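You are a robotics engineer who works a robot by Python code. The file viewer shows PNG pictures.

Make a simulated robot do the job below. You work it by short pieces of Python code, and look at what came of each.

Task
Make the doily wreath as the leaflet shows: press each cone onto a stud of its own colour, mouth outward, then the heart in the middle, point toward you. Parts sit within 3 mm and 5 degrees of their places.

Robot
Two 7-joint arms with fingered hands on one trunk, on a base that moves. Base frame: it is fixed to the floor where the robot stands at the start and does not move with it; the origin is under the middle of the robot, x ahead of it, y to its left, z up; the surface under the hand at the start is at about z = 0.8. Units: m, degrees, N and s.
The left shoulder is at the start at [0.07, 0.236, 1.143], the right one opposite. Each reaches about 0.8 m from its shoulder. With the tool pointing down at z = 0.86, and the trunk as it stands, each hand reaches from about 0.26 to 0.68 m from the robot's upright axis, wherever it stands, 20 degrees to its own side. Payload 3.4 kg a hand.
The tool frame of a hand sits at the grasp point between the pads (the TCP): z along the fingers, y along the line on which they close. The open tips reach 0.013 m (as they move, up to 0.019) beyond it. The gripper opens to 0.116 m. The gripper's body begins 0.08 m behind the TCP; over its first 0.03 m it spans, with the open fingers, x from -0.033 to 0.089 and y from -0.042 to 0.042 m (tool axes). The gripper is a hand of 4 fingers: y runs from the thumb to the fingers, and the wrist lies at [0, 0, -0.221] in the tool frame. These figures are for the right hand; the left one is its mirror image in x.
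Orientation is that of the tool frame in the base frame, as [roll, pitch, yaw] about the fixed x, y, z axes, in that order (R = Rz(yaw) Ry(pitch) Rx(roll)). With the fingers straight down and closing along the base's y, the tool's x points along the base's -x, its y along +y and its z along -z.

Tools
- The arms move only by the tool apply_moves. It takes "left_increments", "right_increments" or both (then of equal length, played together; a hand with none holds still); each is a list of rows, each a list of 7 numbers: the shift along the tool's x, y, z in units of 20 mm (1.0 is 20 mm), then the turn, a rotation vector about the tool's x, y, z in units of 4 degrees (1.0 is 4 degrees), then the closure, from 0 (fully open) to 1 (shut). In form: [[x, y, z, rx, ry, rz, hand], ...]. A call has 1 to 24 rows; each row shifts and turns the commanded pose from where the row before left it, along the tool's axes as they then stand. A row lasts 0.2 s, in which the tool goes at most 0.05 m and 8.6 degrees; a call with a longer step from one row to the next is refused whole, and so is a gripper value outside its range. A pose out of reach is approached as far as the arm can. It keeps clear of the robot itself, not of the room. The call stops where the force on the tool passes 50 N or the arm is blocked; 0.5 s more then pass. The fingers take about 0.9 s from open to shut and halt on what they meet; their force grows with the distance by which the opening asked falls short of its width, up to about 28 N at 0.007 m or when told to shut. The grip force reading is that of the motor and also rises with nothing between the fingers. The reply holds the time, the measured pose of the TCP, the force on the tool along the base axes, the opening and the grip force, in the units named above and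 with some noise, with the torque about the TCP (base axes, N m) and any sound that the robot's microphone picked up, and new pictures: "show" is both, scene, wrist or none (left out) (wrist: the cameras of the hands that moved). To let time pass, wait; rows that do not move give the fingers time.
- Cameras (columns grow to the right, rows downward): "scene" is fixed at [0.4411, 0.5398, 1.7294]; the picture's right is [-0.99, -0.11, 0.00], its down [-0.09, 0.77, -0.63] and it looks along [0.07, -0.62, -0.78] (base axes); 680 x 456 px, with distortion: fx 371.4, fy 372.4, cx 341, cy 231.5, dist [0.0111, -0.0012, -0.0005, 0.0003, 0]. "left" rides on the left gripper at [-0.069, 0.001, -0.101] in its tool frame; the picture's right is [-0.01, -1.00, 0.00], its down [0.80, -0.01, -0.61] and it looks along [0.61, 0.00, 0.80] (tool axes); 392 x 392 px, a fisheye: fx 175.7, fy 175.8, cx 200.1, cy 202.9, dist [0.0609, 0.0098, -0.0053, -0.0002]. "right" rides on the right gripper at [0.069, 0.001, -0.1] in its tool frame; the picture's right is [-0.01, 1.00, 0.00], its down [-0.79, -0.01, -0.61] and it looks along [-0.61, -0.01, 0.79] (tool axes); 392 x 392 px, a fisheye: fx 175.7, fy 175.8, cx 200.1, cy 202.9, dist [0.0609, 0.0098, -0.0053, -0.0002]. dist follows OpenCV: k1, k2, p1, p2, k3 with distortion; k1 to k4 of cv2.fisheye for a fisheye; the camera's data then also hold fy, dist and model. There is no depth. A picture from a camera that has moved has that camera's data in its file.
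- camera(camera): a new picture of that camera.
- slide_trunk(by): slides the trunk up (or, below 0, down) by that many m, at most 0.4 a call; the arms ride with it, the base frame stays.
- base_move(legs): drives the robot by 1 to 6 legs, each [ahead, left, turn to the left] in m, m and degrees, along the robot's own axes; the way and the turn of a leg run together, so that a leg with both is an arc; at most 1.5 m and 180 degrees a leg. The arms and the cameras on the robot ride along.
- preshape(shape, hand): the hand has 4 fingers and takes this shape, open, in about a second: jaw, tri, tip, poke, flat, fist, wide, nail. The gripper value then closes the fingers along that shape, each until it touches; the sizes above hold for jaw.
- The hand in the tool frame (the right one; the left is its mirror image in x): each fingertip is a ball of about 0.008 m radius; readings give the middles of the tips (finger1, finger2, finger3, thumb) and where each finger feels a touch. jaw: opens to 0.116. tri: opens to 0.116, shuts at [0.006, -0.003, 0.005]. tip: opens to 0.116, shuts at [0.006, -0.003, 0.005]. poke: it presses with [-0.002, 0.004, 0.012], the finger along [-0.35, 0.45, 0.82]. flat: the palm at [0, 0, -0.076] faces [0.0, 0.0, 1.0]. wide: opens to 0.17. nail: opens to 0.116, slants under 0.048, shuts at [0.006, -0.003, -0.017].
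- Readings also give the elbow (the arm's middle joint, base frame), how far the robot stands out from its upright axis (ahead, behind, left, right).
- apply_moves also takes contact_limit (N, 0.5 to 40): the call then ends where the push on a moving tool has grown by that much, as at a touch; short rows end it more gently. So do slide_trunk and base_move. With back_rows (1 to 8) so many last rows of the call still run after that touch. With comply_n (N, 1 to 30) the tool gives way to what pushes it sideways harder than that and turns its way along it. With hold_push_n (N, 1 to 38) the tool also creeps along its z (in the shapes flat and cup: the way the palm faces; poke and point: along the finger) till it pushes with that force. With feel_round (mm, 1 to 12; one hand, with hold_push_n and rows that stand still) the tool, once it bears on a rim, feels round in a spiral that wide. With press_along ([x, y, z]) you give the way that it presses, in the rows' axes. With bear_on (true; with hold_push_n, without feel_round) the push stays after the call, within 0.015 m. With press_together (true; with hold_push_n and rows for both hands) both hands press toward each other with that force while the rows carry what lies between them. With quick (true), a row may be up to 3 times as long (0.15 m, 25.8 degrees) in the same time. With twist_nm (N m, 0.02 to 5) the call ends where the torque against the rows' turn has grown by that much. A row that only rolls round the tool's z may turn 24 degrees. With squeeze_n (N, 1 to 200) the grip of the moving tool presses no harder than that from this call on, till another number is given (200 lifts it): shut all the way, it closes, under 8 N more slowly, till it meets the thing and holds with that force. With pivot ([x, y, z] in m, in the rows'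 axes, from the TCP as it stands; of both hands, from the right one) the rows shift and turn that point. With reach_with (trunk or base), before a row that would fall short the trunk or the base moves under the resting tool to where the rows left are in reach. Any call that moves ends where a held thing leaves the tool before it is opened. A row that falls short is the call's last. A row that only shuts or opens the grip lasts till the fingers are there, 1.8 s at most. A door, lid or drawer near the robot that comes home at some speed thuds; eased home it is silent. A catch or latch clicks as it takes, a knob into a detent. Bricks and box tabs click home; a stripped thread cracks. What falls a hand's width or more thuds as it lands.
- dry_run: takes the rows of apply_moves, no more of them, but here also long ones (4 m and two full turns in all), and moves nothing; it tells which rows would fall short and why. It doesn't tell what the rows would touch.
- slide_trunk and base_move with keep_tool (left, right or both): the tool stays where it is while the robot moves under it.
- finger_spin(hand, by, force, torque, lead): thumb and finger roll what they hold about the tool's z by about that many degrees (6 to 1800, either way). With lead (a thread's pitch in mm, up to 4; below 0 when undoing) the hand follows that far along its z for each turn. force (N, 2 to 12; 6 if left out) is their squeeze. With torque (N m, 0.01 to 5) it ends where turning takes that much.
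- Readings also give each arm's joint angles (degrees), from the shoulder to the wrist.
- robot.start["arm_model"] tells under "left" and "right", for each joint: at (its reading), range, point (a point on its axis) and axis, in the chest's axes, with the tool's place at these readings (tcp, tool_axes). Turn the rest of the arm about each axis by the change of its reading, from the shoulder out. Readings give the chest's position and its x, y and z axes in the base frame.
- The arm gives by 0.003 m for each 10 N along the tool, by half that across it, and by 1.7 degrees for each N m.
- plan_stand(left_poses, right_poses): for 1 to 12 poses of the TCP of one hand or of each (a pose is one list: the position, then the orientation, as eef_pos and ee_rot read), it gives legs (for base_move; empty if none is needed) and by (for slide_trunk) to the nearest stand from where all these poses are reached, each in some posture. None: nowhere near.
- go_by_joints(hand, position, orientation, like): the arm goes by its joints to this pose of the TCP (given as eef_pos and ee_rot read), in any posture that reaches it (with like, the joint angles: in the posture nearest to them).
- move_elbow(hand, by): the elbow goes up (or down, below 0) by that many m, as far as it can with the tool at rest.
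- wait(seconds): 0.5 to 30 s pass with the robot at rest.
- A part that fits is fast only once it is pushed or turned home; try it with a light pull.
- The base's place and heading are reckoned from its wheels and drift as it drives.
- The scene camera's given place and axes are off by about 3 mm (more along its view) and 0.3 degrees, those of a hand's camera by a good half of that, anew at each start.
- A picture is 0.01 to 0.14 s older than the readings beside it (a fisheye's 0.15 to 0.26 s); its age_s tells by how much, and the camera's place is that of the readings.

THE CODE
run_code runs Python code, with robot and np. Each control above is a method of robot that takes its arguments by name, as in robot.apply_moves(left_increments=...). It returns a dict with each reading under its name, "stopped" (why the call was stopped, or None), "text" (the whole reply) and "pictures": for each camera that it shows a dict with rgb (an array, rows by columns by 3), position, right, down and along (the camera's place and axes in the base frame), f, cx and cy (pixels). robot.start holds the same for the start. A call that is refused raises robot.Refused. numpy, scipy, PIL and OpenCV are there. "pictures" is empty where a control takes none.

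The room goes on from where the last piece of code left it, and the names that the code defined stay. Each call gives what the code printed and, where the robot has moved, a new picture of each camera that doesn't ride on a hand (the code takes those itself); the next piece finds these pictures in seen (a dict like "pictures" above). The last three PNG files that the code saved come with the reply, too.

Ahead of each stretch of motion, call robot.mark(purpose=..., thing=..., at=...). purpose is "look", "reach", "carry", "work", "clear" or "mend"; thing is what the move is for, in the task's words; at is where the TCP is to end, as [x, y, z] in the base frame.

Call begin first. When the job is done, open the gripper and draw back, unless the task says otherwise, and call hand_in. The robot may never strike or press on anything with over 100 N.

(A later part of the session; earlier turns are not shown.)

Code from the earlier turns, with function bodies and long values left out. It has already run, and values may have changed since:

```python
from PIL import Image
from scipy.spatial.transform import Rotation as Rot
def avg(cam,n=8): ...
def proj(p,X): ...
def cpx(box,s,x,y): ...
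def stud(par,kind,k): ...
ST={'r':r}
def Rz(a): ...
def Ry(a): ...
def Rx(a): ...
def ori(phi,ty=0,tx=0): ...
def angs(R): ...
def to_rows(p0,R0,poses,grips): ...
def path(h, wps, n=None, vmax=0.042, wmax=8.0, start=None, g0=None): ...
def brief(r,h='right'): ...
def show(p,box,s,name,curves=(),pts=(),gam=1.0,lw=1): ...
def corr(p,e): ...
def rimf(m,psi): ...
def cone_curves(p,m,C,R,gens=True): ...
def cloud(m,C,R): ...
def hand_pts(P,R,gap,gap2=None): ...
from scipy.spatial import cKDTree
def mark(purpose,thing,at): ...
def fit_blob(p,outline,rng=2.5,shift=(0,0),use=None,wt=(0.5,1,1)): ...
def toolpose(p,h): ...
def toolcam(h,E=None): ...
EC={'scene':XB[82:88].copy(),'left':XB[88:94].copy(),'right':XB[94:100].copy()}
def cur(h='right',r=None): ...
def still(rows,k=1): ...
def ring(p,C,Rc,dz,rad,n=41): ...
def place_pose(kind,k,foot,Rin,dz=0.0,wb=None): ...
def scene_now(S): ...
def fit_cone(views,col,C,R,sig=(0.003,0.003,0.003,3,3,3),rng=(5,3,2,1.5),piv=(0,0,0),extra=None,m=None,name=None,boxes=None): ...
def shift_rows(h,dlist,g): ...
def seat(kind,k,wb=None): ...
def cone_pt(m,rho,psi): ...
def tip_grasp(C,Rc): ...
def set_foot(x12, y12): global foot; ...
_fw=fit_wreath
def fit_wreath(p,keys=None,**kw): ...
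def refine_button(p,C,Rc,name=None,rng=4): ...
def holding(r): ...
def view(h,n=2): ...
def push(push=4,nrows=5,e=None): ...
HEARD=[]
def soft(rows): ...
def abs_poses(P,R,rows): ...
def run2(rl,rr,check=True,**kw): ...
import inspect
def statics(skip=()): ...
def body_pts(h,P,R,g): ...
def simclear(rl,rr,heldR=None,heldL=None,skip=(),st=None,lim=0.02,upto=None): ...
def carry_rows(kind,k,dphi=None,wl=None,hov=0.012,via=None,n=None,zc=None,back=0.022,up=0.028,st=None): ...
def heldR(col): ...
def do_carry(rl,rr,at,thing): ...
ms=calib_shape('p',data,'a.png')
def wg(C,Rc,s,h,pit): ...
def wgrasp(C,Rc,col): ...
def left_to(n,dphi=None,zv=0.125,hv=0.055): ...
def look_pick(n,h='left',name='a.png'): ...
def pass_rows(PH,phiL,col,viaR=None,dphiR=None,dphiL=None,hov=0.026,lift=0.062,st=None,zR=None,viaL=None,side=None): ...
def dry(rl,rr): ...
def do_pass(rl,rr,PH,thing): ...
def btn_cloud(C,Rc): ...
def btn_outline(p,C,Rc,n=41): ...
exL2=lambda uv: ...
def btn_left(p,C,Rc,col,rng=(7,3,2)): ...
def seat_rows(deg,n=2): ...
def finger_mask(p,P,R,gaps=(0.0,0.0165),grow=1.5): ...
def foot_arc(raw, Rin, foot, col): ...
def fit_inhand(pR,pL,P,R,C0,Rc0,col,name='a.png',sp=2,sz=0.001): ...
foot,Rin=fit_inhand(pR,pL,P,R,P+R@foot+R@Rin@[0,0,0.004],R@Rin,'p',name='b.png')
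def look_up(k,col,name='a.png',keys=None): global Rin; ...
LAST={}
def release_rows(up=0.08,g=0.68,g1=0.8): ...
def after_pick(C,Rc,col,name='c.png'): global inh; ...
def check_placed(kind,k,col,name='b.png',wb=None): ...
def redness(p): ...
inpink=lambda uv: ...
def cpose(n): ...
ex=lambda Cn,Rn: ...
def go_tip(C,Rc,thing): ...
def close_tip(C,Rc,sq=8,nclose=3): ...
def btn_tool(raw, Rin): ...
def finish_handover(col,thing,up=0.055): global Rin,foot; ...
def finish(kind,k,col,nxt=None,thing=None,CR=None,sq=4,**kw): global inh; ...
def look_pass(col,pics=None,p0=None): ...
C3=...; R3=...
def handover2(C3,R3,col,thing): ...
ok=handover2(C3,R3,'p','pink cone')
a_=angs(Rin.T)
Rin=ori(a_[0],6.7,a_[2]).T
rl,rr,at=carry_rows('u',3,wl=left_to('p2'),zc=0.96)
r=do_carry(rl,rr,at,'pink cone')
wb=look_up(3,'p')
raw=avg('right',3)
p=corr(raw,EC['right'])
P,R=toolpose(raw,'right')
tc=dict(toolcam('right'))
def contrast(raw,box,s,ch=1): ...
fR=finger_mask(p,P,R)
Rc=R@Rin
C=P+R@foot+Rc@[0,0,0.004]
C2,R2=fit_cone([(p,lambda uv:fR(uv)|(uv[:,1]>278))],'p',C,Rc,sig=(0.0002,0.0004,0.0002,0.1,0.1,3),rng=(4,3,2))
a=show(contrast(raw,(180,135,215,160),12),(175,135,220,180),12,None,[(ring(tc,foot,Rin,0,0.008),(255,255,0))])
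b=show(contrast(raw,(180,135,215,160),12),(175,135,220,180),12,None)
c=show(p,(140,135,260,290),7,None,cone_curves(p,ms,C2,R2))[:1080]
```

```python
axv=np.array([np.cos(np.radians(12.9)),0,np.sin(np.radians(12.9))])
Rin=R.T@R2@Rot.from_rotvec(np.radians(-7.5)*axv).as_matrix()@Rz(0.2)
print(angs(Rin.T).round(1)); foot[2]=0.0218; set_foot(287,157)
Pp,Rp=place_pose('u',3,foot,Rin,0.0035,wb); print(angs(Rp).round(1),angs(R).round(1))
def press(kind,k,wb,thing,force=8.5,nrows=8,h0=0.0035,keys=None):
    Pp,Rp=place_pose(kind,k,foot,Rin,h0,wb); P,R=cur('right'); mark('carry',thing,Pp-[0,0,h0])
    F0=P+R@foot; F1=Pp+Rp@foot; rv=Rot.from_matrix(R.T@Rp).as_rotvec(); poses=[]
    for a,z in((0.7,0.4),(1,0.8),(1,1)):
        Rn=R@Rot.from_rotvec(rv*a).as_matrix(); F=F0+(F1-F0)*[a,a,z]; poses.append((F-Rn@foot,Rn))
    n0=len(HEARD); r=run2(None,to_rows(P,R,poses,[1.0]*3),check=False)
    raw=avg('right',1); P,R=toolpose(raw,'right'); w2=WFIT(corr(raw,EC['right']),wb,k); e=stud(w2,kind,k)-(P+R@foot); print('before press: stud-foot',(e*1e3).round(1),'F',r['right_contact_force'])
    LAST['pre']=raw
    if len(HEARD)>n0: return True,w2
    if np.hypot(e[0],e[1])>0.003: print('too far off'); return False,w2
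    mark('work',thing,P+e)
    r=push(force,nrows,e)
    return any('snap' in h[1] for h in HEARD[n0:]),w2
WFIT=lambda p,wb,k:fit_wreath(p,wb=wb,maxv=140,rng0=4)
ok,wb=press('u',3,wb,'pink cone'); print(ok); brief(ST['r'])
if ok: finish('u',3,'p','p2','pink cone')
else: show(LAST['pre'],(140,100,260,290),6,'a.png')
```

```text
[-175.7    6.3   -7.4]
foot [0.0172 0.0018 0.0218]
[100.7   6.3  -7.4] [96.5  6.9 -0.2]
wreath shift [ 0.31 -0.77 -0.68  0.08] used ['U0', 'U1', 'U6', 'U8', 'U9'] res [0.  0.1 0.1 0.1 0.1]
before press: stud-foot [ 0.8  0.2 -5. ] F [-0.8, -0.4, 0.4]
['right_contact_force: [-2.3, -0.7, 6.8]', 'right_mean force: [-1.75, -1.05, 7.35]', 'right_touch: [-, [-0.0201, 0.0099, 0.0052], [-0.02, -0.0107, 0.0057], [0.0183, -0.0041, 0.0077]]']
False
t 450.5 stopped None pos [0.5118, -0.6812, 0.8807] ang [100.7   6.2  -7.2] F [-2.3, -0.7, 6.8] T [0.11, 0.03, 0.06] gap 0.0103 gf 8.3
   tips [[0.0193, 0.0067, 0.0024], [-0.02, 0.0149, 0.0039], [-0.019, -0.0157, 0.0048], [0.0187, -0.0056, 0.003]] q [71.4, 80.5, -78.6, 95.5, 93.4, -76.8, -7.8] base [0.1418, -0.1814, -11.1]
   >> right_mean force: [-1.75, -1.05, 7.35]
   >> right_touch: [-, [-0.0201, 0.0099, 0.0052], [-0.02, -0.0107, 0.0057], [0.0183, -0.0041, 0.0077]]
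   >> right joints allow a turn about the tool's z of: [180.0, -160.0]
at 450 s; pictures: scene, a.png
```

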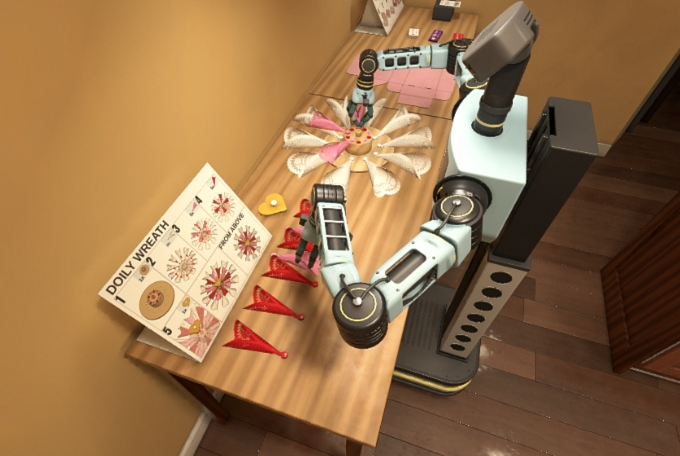

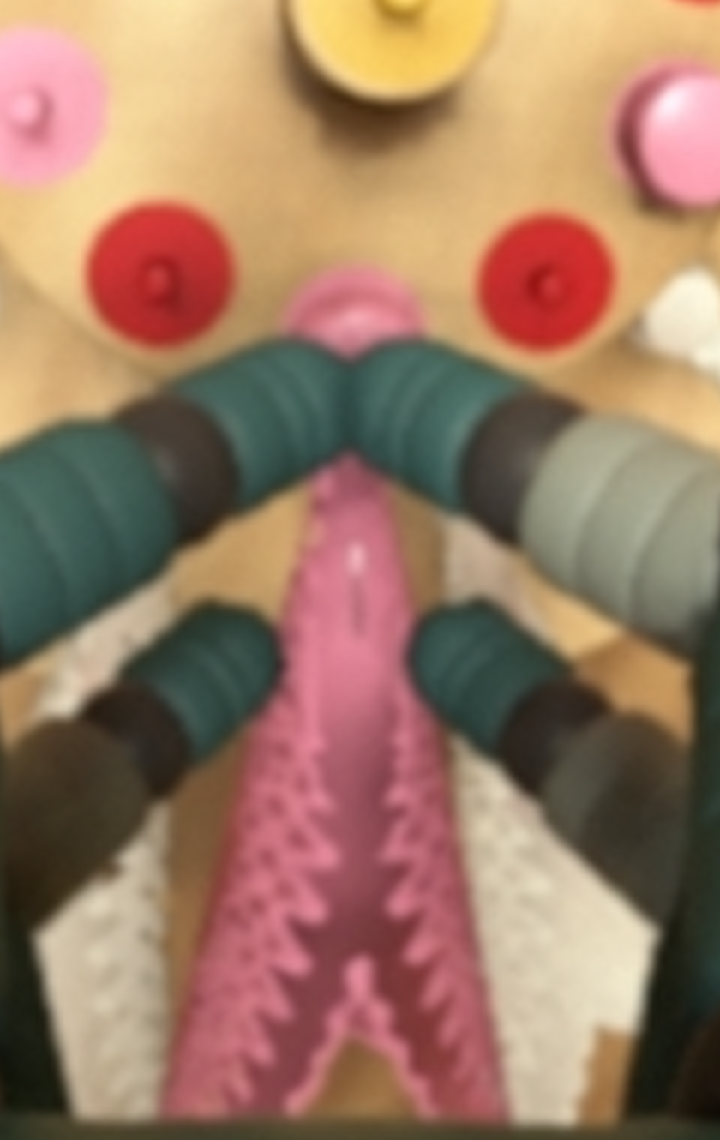

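```python
raw=avg('right',2); p=corr(raw,EC['right']); P,R=toolpose(raw,'right'); w2=fit_wreath(p,wb=wb,maxv=140,rng0=4)
print('stud in tool',(R.T@(stud(w2,'u',3)-P)).round(4),'foot',foot.round(4),'hand',angs(R).round(1))
C_,R_=seat('u',3,w2); tc=dict(toolcam('right')); tc['rgb']=raw['rgb']
a=show(tc,(175,135,220,180),12,None,[(ring(tc,foot,Rin,0,0.008),(255,255,0)),ring(p,stud(w2,'u',3),np.eye(3),0,0.008)],gam=1.3); b=show(tc,(175,135,220,180),12,None,gam=1.3)
c=show(p,(140,135,260,290),7,None,cone_curves(p,ms,C_,R_))[:1080]
Image.fromarray(np.hstack([np.vstack([a,b]),c])).save('a.png')
```

```text
wreath shift [ 1.19  0.98  1.52 -0.08] used ['U0', 'U1', 'U6', 'U8', 'U9'] res [0.  0.1 0.1 0.2 0.1]
stud in tool [0.0171 0.0018 0.022 ] foot [0.0172 0.0018 0.0218] hand [100.7   6.2  -7.3]
at 450 s; pictures: a.png
```

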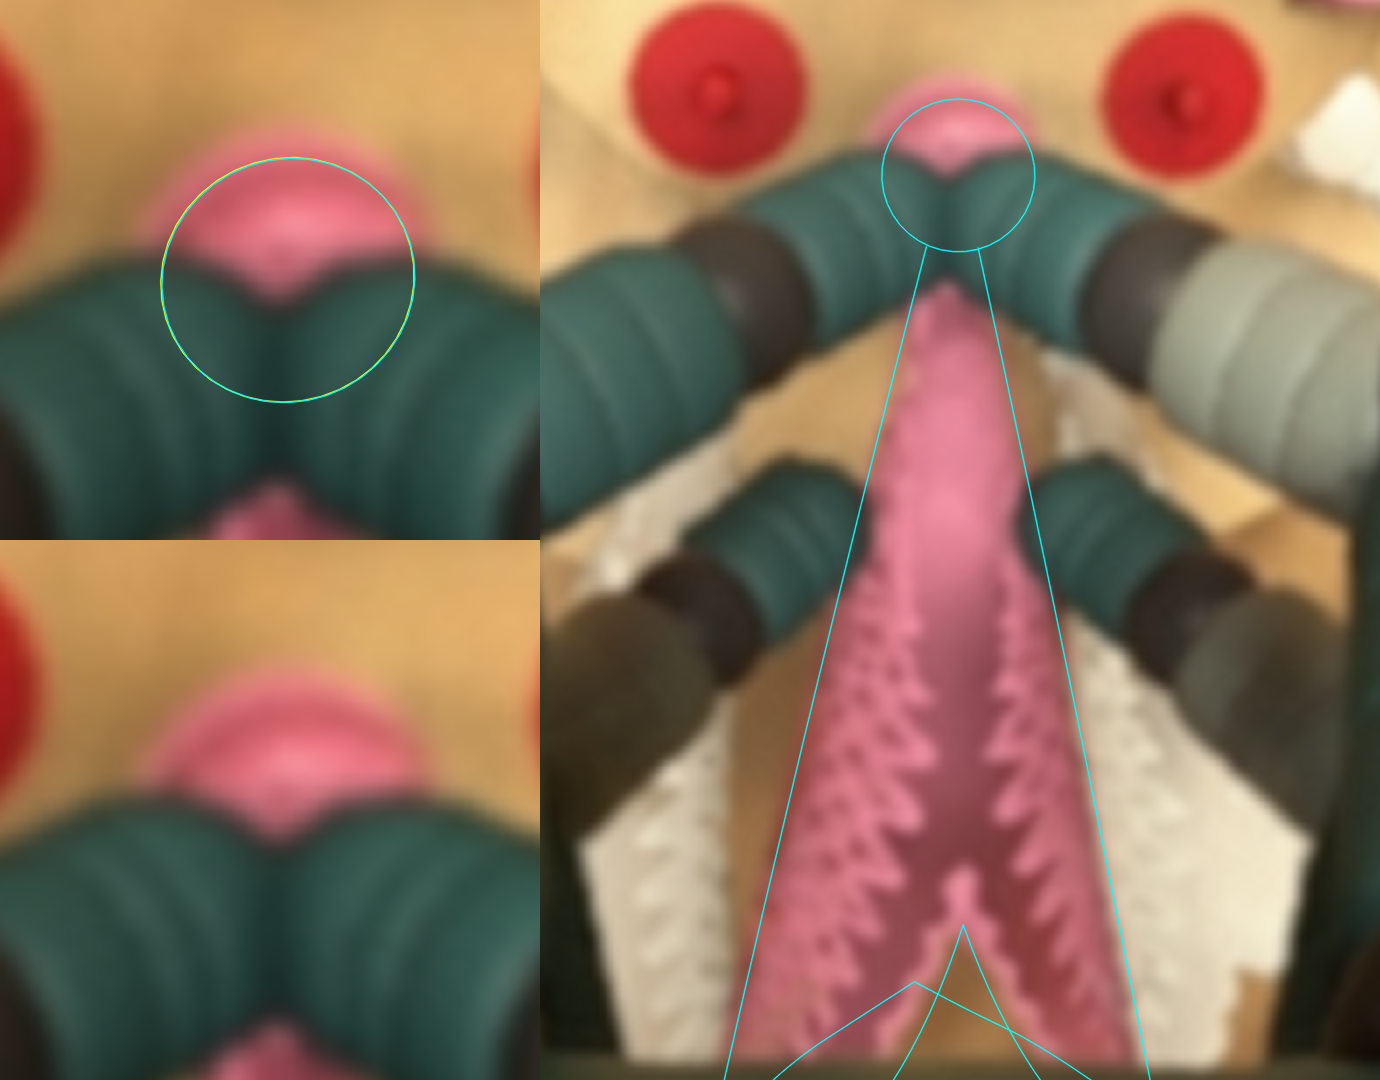

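```python
mark('work','pink cone',P-[0,0,0.002]); n0=len(HEARD)
r=push(11,6); brief(r); wb=w2
if len(HEARD)>n0: finish('u',3,'p','p2','pink cone')
```

```text
['right_contact_force: [-3.0, -2.0, 11.6]', 'right_mean force: [-2.68, -1.42, 10.46]', 'right_touch: [[0.0181, 0.0041, 0.0065], [-0.0202, 0.0098, 0.0052], [-0.0198, -0.0107, 0.0041], [0.0184, -0.0041, 0.0087]]']
t 451.8 stopped None pos [0.5118, -0.6811, 0.8806] ang [100.8   6.1  -7.4] F [-3.0, -2.0, 11.6] T [0.0, 0.03, 0.03] gap 0.0103 gf 8.4
   tips [[0.0193, 0.0067, 0.0024], [-0.02, 0.0149, 0.0039], [-0.019, -0.0157, 0.0048], [0.0184, -0.0057, 0.0032]] q [71.3, 80.4, -78.6, 95.4, 93.4, -76.7, -7.8] base [0.1418, -0.1814, -11.1]
   >> right_mean force: [-2.68, -1.42, 10.46]
   >> right_touch: [[0.0181, 0.0041, 0.0065], [-0.0202, 0.0098, 0.0052], [-0.0198, -0.0107, 0.0041], [0.0184, -0.0041, 0.0087]]
   >> right joints allow a turn about the tool's z of: [180.0, -160.0]
at 452 s; pictures: scene
```

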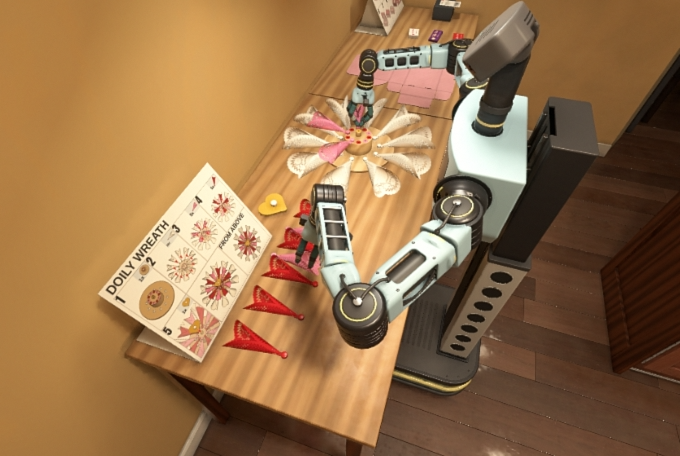

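```python
P,R=cur('right'); mark('work','pink cone',P+[0,0,0.0005])
r=run2(None,shift_rows('right',[[0,0,0.003],[0,0,0.0018],[0,0,0],[0,0,0],[0,0,0]],1.0),check=False); brief(r)
print(robot.camera(camera='right')['text'])
```

```text
t 452.9 stopped None pos [0.512, -0.6812, 0.8812] ang [100.8   6.1  -7.1] F [-1.3, -0.6, -0.3] T [0.03, -0.03, 0.02] gap 0.0104 gf 8.3
   tips [[0.0193, 0.0054, 0.0025], [-0.02, 0.0149, 0.0039], [-0.019, -0.0157, 0.0048], [0.02, -0.0055, 0.0016]] q [71.4, 80.6, -78.4, 95.8, 93.4, -77.0, -7.6] base [0.1418, -0.1813, -11.1]
   >> right_mean force: [-2.57, 1.24, 0.99]
   >> right_touch: [-, [-0.0195, 0.0101, 0.0045], [-0.0194, -0.0111, 0.0049], -]
   >> right joints allow a turn about the tool's z of: [180.0, -160.0]
taken
at 453 s; pictures: scene
```

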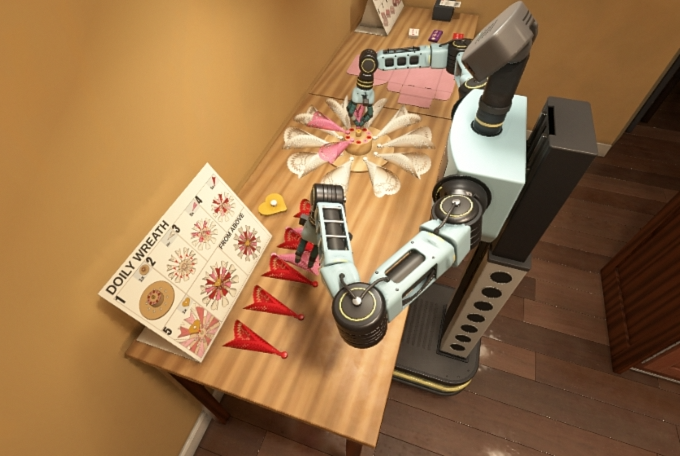

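```python
r=run2(None,shift_rows('right',[[0,0,0.0015],[0,0,0],[0,0,0],[0,0,0],[0,0,0]],1.0),check=False); brief(r)
```

```text
STOPPED stopped in row 5 (right hand): the held thing left the tool; the commanded pose is now the measured one
t 456.3 stopped None pos [0.5138, -0.6798, 0.8826] ang [100.7   6.1  -7.2] F [-1.5, -0.2, 2.5] T [0.0, 0.05, -0.01] gap 0.0099 gf 5.2
   tips [[0.0189, 0.0078, 0.0017], [-0.0195, 0.013, 0.0029], [-0.019, -0.0148, 0.0028], [0.0176, -0.0062, 0.0024]] q [71.5, 80.3, -78.3, 95.8, 93.2, -77.3, -7.2] base [0.1418, -0.1814, -11.1]
   >> right_touch: [-, [-0.0205, 0.0083, 0.0062], [-0.0212, -0.0104, 0.0052], -]
   >> right joints allow a turn about the tool's z of: [180.0, -160.0]
at 456 s; pictures: scene
```

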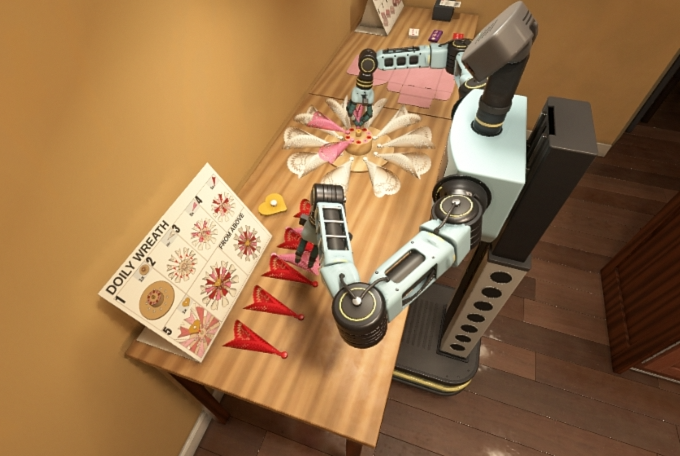

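```python
raw0=raw; rr_=robot.camera(camera='right'); print(rr_['text']); raw=dict(rr_['pictures']['right']); raw['rgb']=raw['rgb'].astype(np.float32)
p=corr(raw,EC['right']); P,R=toolpose(raw,'right'); w3=fit_wreath(p,wb=wb,maxv=140,rng0=4)
print('stud in tool',(R.T@(stud(w3,'u',3)-P)).round(4),'foot',foot.round(4),'hand',angs(R).round(1))
C_,R_=seat('u',3,w3); tc=dict(toolcam('right')); tc['rgb']=raw['rgb']
a=show(tc,(175,135,220,180),12,None,[(ring(tc,foot,Rin,0,0.008),(255,255,0)),ring(p,stud(w3,'u',3),np.eye(3),0,0.008)],gam=1.3); b=show(tc,(175,135,220,180),12,None,gam=1.3)
c=show(p,(140,135,260,290),7,None,cone_curves(p,ms,C_,R_))[:1080]
Image.fromarray(np.hstack([np.vstack([a,b]),c])).save('a.png')
```

```text
taken
wreath shift [-0.14 -0.21 -0.25 -0.05] used ['U0', 'U1', 'U6', 'U8', 'U9'] res [0.1 0.1 0.2 0.3 0.1]
stud in tool [ 0.0161 -0.0003  0.0236] foot [0.0172 0.0018 0.0218] hand [100.6   6.2  -7.3]
at 456 s; pictures: a.png
```

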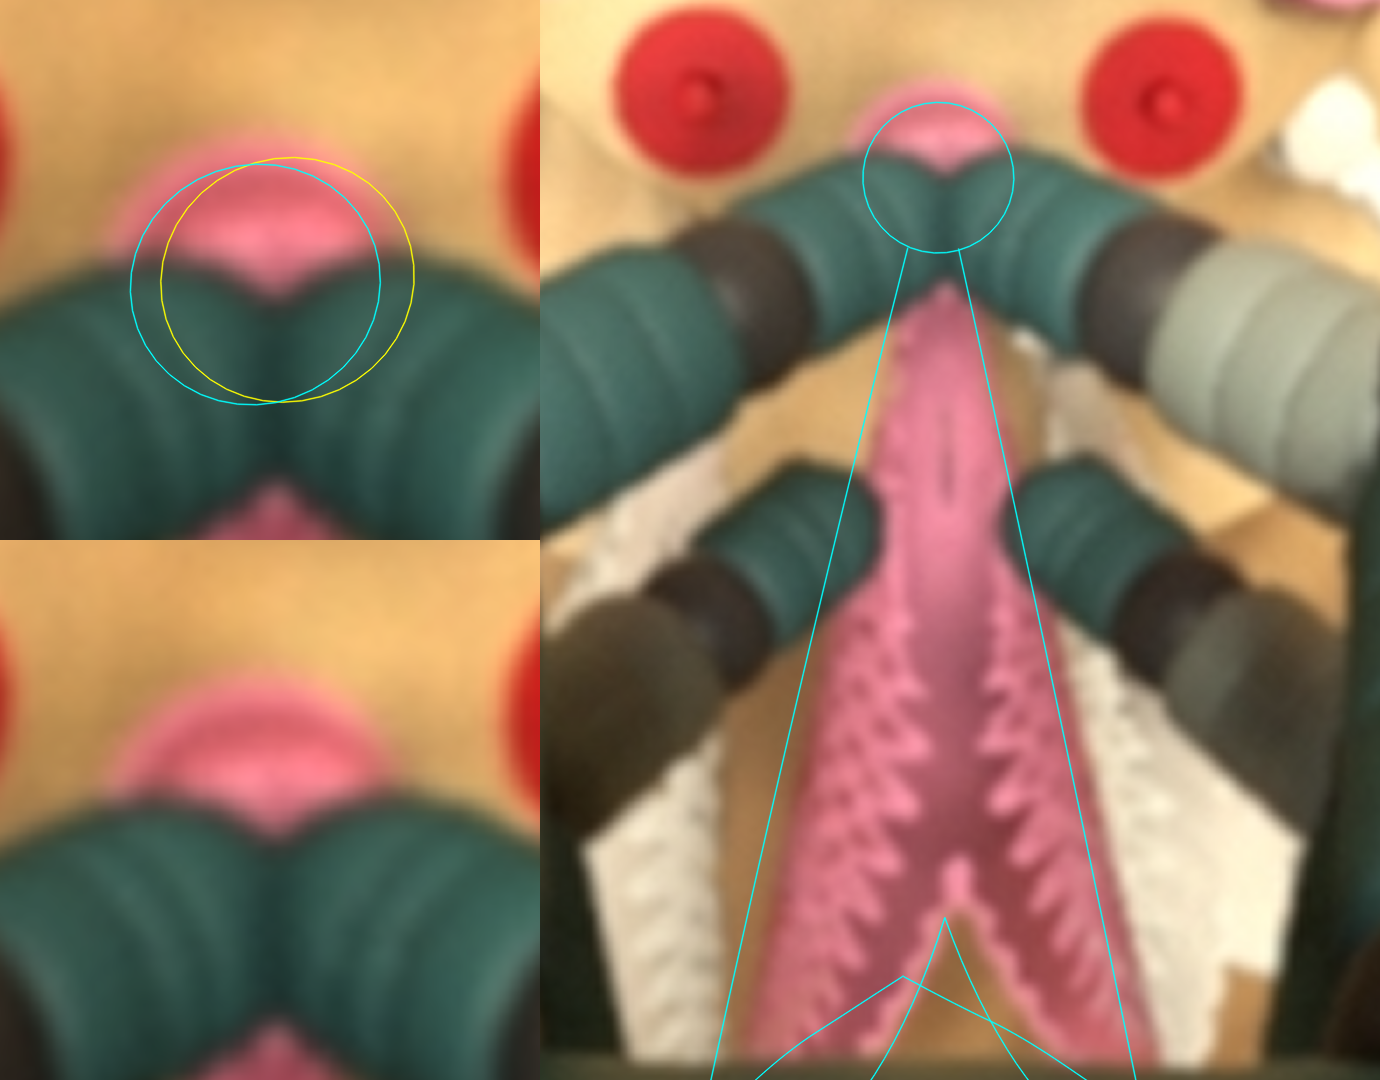

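```python
for nm,q in(('pre',LAST['pre']),('7N',raw0),('now',raw)):
    p_=corr(q,EC['right']); P_,R__=toolpose(q,'right')
    for keys in(['U0','U1','U6','U8','U9'],['U0','U1','U2','U4','U6','U8','U9']):
        w_=_fw(p_,keys=keys,wb=wb,maxv=170,rng0=4); print(nm,'stud in tool',(R__.T@(stud(w_,'u',3)-P_)).round(4),'TCP',P_.round(4))
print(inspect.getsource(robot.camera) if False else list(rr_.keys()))
```

```text
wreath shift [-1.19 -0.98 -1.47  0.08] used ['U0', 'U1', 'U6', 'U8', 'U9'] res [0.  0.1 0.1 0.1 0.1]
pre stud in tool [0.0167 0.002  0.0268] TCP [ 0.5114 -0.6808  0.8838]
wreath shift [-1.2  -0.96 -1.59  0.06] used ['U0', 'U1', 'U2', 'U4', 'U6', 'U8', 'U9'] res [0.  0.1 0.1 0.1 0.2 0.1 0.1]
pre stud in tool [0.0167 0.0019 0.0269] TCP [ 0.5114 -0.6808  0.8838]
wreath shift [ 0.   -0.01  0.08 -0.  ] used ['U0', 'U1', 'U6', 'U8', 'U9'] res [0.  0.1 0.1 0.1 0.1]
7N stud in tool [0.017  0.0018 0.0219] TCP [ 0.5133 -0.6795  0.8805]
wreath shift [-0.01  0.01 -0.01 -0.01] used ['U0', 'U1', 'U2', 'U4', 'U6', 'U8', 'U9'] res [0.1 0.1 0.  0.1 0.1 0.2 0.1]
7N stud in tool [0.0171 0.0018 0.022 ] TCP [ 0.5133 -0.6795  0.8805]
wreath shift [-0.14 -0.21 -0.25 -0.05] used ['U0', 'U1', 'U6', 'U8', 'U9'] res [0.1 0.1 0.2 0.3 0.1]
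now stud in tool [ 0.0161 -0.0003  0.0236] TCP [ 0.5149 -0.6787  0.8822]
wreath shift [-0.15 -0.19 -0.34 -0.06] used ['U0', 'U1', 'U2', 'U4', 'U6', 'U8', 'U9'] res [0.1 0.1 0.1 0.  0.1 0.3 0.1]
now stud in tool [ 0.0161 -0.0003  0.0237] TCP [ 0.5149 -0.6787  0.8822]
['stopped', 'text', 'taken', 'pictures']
at 456 s; pictures: none, as the robot has not moved
```

```python
print(HEARD[-4:])
P,R=cur('right'); mark('clear','pink cone',P+[0,0,0.003])
r=run2(None,shift_rows('right',[[0,0,0.001],[0,0,0.002],[0,0,0],[0,0,0]],0.76),check=False); brief(r)
raw=avg('right',4); p=corr(raw,EC['right']); P,R=toolpose(raw,'right'); w3=_fw(p,keys=['U0','U1','U2','U4','U6','U8','U9'],wb=wb,maxv=170,rng0=4)
C_,R_=seat('u',3,w3); tc=dict(toolcam('right')); tc['rgb']=raw['rgb']
a=show(tc,(175,135,220,180),12,None,[ring(p,stud(w3,'u',3),np.eye(3),0,0.008)],gam=1.3); b=show(tc,(175,135,220,180),12,None,gam=1.3)
c=show(p,(140,135,260,290),7,None,cone_curves(p,ms,C_,R_))[:1080]
Image.fromarray(np.hstack([np.vstack([a,b]),c])).save('a.png')
```

```text
[(296.3, 'heard: snap'), (341.2, 'heard: snap'), (373.4, 'heard: snap'), (396.7, 'heard: snap')]
t 457.3 stopped None pos [0.5125, -0.6785, 0.8851] ang [100.7   6.1  -7.3] F [-0.5, 0.3, 0.5] T [0.02, -0.01, 0.0] gap 0.0268 gf 0.0
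   tips [[0.0188, 0.0215, 0.0051], [-0.0195, 0.0223, 0.0055], [-0.0196, -0.0219, 0.0039], [0.0185, -0.0218, 0.0048]] q [71.7, 80.5, -78.0, 95.9, 93.3, -77.7, -7.3] base [0.1418, -0.1814, -11.1]
   >> right_mean force: [-0.04, -0.07, 0.59]
   >> right joints allow a turn about the tool's z of: [180.0, -160.0]
wreath shift [-1.17 -1.2   0.34 -0.01] used ['U0', 'U1', 'U2', 'U4', 'U6', 'U8', 'U9'] res [0.1 0.1 0.1 0.1 0.1 0.1 0.1]
at 457 s; pictures: scene, a.png
```

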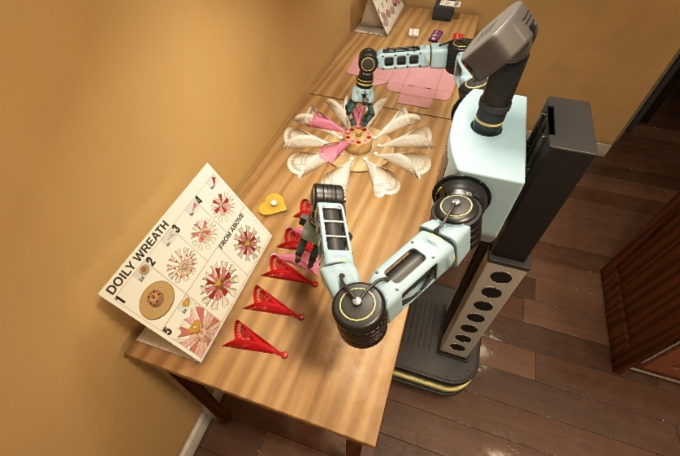

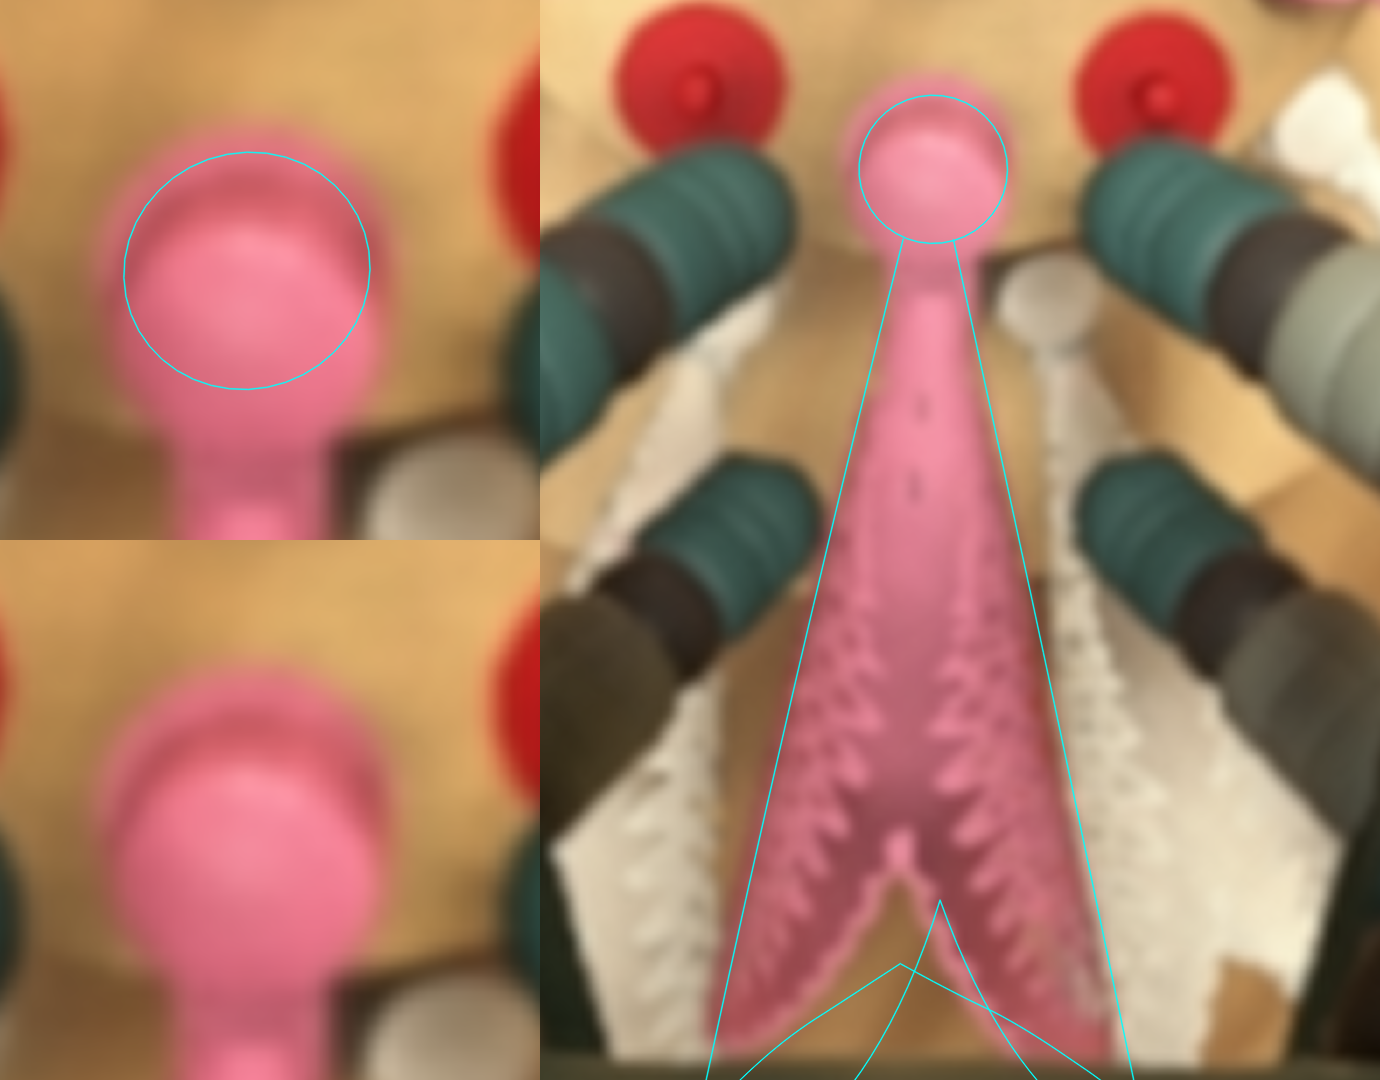

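```python
raw=avg('right',8); p=corr(raw,EC['right']); P,R=toolpose(raw,'right'); Sx=scene_now(avg('scene',8))
seam=lambda C,Rc:C+Rc@cone_pt(ms,np.array(rimf(ms,180.0)),np.array(180.0))
u_seam=np.array(cpx((140,135),7,899-540,872))
# top face of the button
o=ring(p,C_+R_@[0.002,0,0.002],R_@Ry(8),0.002,0.0077); x,e=fit_blob(p,o,rng=3,use=lambda n:n[:,1]<0.6,wt=(1,0.3,0.3)); u_top=proj(p,C_+R_@[0.002,0,0.002]+R_@Ry(8)@[0,0,0.002])[0]+x[:2]; print(x,e,u_top,cpx((175,135),12,247,340))
edge=C_+R_@[0.0115,0,-0.004]
def ex(Cn,Rn):
    q=Rn.T@(edge-Cn)
    return np.r_[(proj(p,seam(Cn,Rn))[0]-u_seam)/0.7,(proj(p,Cn+Rn@[0,0,0.002])[0]-u_top)/0.4,(q[2]+0.004)/0.0008]
Ri=R_@Ry(8)@Rx(10); Ci=edge-Ri@[0.0115,0,-0.004]; fR=finger_mask(p,P,R,gaps=(0.028,0.028))
C3,R3=fit_cone([(p,lambda uv:fR(uv)|(uv[:,1]>283))],'p',Ci,Ri,sig=(0.003,0.003,0.003,10,6,4),rng=(5,3,2,1.5),extra=ex)
print(ex(C3,R3).round(1),'off seat',(R_.T@(C3-C_)*1e3).round(1),Rot.from_matrix(R_.T@R3).as_euler('ZYX',degrees=True).round(1))
O=statics(); cl=cloud(ms,C3,R3); cs=cloud(ms,C_,R_); print({k:(round(cKDTree(O[k]).query(cl)[0].min()*1e3,1),round(cKDTree(O[k]).query(cs)[0].min()*1e3,1)) for k in('w2','w3','w1')})
c=proj(Sx,C_)[0].astype(int)
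a=show(p,(140,135,260,290),7,None,cone_curves(p,ms,C3,R3)+[(btn_outline(p,C3,R3),(255,255,0))]); b=show(Sx,(c[0]-30,c[1]-42,c[0]+30,c[1]+25),16,None,cone_curves(Sx,ms,C3,R3))
Image.fromarray(np.hstack([a[:1072],b])).save('a.png')
```

```text
[-1.14433833  0.18982662  0.34139626] 0.15933389130832631 [194.97549394 163.39453539] (195.125, 162.875)
fit mm [1.4 0.2 0.5] deg [1.  1.7 2.3] grow [0.1] sd [0.5 0.2 0.7] [0.5 0.4 0.2] n [109]
[-0.1 -1.3 -0.5 -0.2 -0.2] off seat [ 2.1 -0.6  1.8] [ 2.6  9.3 11.4]
{'w2': (np.float64(7.7), np.float64(19.6)), 'w3': (np.float64(1.5), np.float64(15.0)), 'w1': (np.float64(73.0), np.float64(72.4))}
at 457 s; pictures: a.png
```

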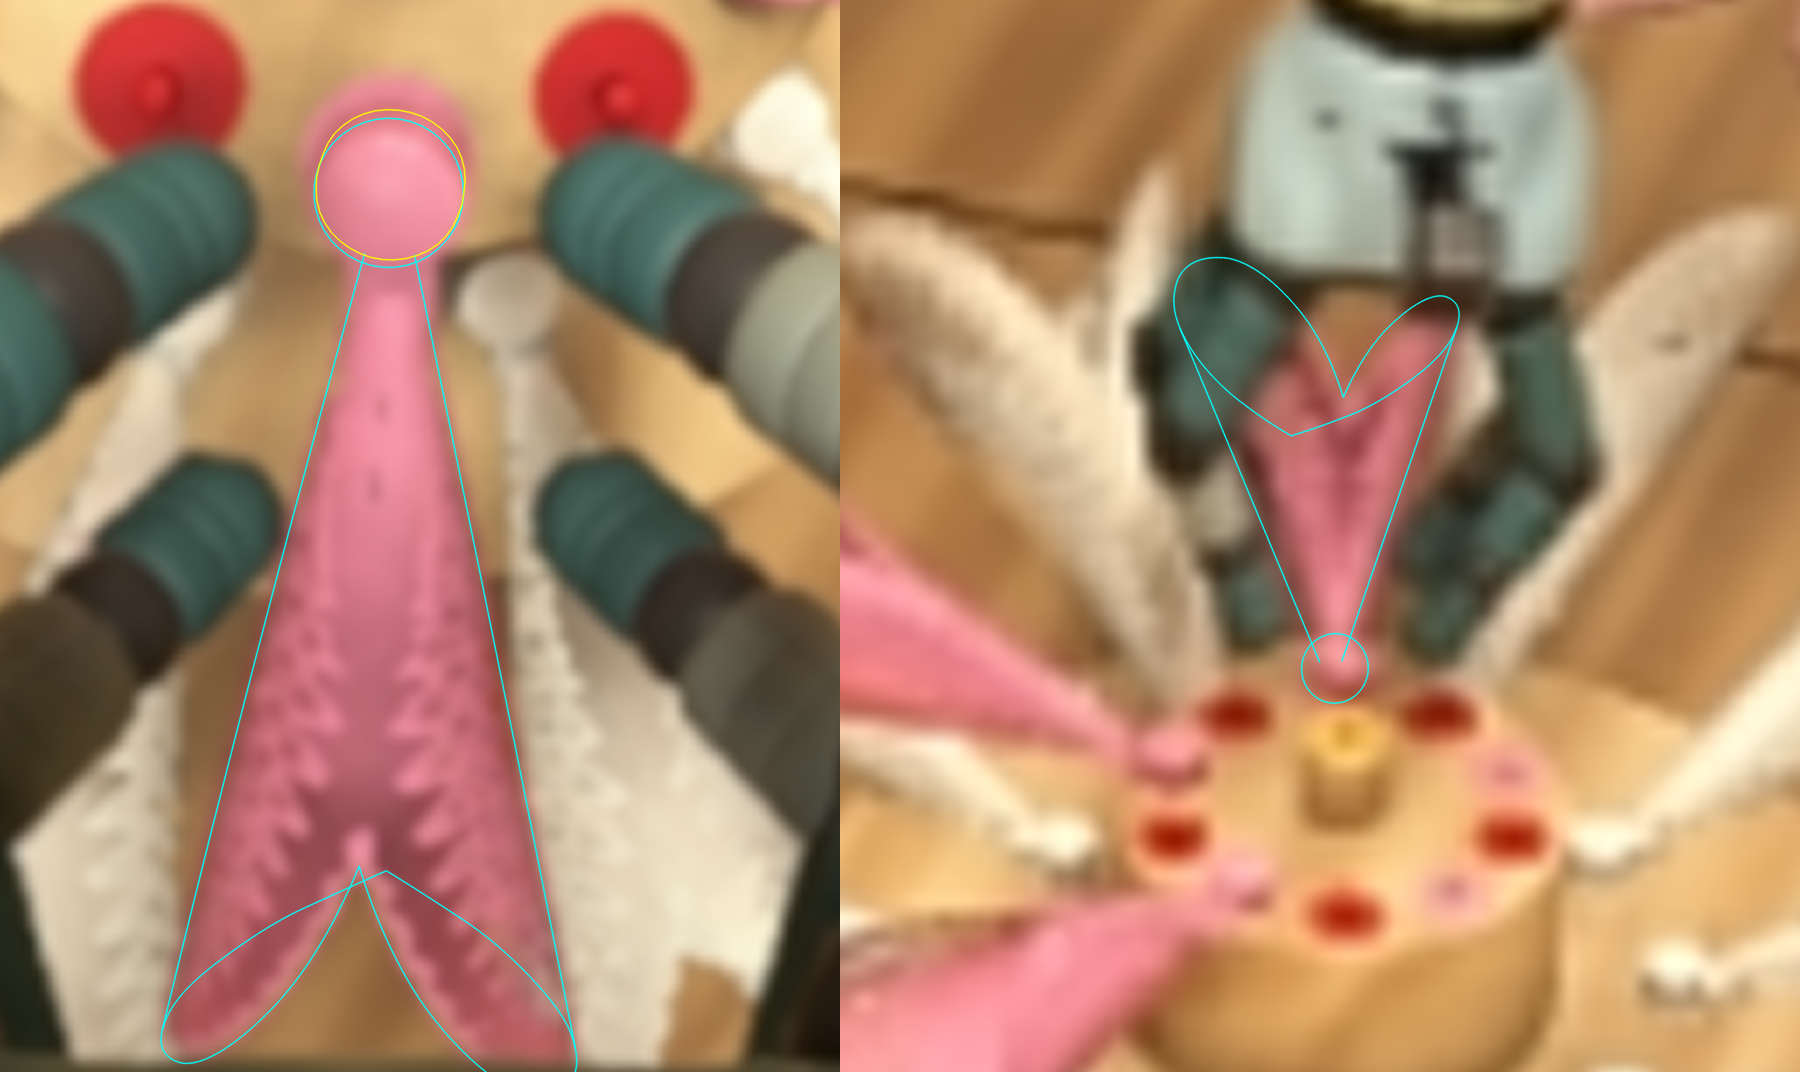

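```python
PITCH=8
Pt,Rt=tip_grasp(C3,R3); P,R=cur('right'); print(((Pt-P)*1e3).round(1),angs(Rt).round(1))
rows=soft(path('right',[(Pt+[0,0,0.0005],angs(Rt),0.73)],n=4)[0])
own=cKDTree(cloud(ms,C3,R3)); print([round(((own.query(hand_pts(a,b,0.116*(1-g))[0])[0]-hand_pts(a,b,0.03)[1]).min())*1e3,1) for a,b,g in abs_poses(P,R,rows)])
b=simclear(None,rows)
mark('mend','pink cone',Pt); r=run2(None,still(rows,1))
p=view('right',3); P,R=cur('right'); print(((Pt-P)*1e3).round(1))
show(p,(140,135,260,290),7,'a.png',cone_curves(p,ms,C3,R3)+[(btn_outline(p,C3,R3),(255,255,0))])
```

```text
[-1.7 -7.3 -8.1] [100.6  17.1 -11.8]
[np.float64(4.7), np.float64(4.5), np.float64(4.8), np.float64(4.2), np.float64(3.8)]
rows 5 clearances mm: {'right/drum': (6, 4.7)}
[-1.1  0.9  0.5]
at 459 s; pictures: scene, a.png
```

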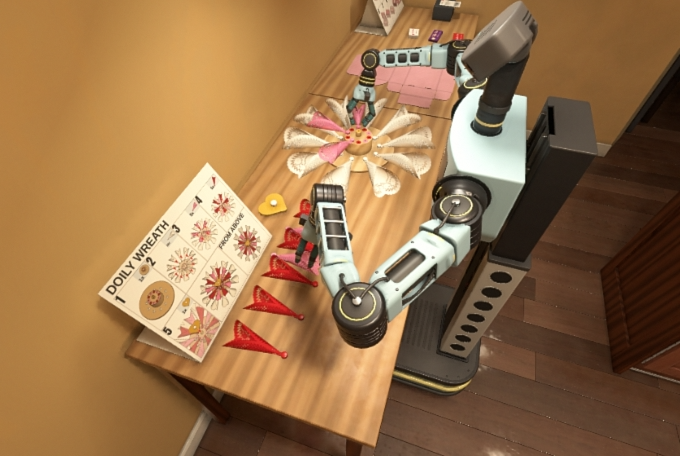

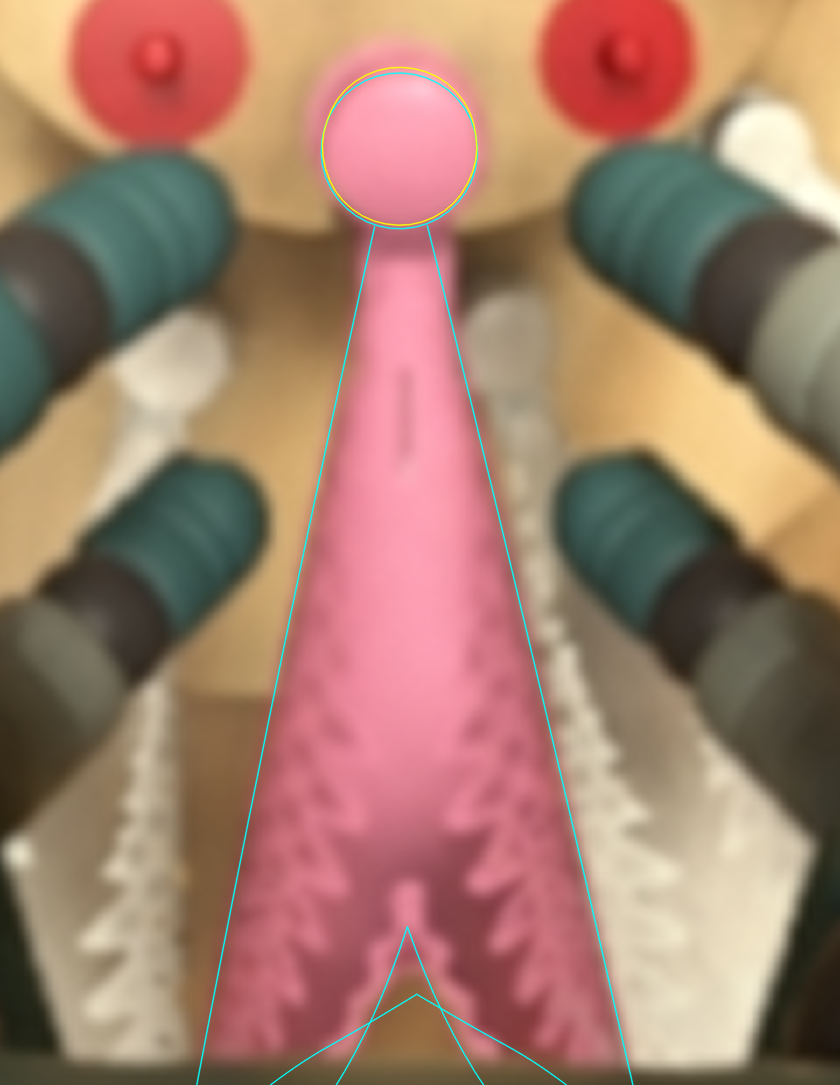

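```python
r=close_tip(C3+R3@[-0.001,0,0],R3); assert holding(r)
P,R=cur('right'); t=np.array(r['right_fingertips']); yb=(t[1,1]+t[2,1])/2+0.0009
Rin=R.T@R3; foot=np.array([0.019,yb,0.021]); print(angs(Rin.T).round(1),foot)
Ph,Rh=place_pose('u',3,foot,Rin,0.010,w3); mark('mend','pink cone',Ph-[0,0,0.01])
F0=P+R@foot; F1=Ph+Rh@foot; rv=Rot.from_matrix(R.T@Rh).as_rotvec(); poses=[]
for a,z in((0.1,0.45),(0.45,0.85),(0.8,1),(1,1)):
    Rn=R@Rot.from_rotvec(rv*a).as_matrix(); F=F0+(F1-F0)*[a,a,z]; poses.append((F-Rn@foot,Rn))
r=run2(None,still(to_rows(P,R,poses,[1.0]*4),2),check=False); print(r['right_touch'],r['right_fingertips'],r['right_contact_force'])
wb=look_up(3,'p')
raw=LAST['raw']; p=corr(raw,EC['right']); P,R=toolpose(raw,'right'); Rc=R@Rin
show(p,(140,135,260,290),7,'b.png',cone_curves(p,ms,P+R@foot+Rc@[0,0,0.004],Rc))
```

```text
residual [ 2.2 -0.8 -0.2]
off [ 1.8 -1.6  0.1] gf 8.2 tips [[0.0183, 0.0079, 0.0029], [-0.0191, 0.017, 0.0054], [-0.0191, -0.0165, 0.0051], [0.0184, -0.0084, 0.0018]] touch [[0.02, 0.0072, 0.0109], [-0.0197, 0.0119, 0.0048], [-0.0197, -0.0108, 0.0049], [0.0203, -0.0072, 0.0109]] q7 -18.3 F [1.7, 1.2, 0.8]
[-179.9    8.     0.1] [0.019   0.00115 0.021  ]
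STOPPED stopped in row 3 (right hand): the held thing left the tool; the commanded pose is now the measured one
[None, [-0.0205, 0.0129, 0.004], [-0.0209, -0.0106, 0.0039], None] [[0.0188, 0.0048, 0.0013], [-0.0191, 0.017, 0.0054], [-0.0191, -0.0165, 0.0051], [0.0184, -0.0084, 0.0018]] [-0.2, -0.9, -0.4]
wreath shift [ 2.7   0.69  0.58 -0.01] used ['U0', 'U1', 'U2', 'U4', 'U6', 'U8', 'U9'] res [0.1 0.1 0.1 0.1 0.2 0.3 0. ]
fit mm [-0.   0.1 -0. ] deg [0. 0. 0.] grow [-0.4] sd [0.2 0.2 0.2] [0.1 0.1 0.2] n [50]
foot-stud mm [-0.8 -2.2 12.1] angle err (yaw,pitch,roll) [0.1 0.  0.1] dyaw seen 0.0
foot arc now at 278.0 133.0
at 466 s; pictures: scene, a.png, b.png
```

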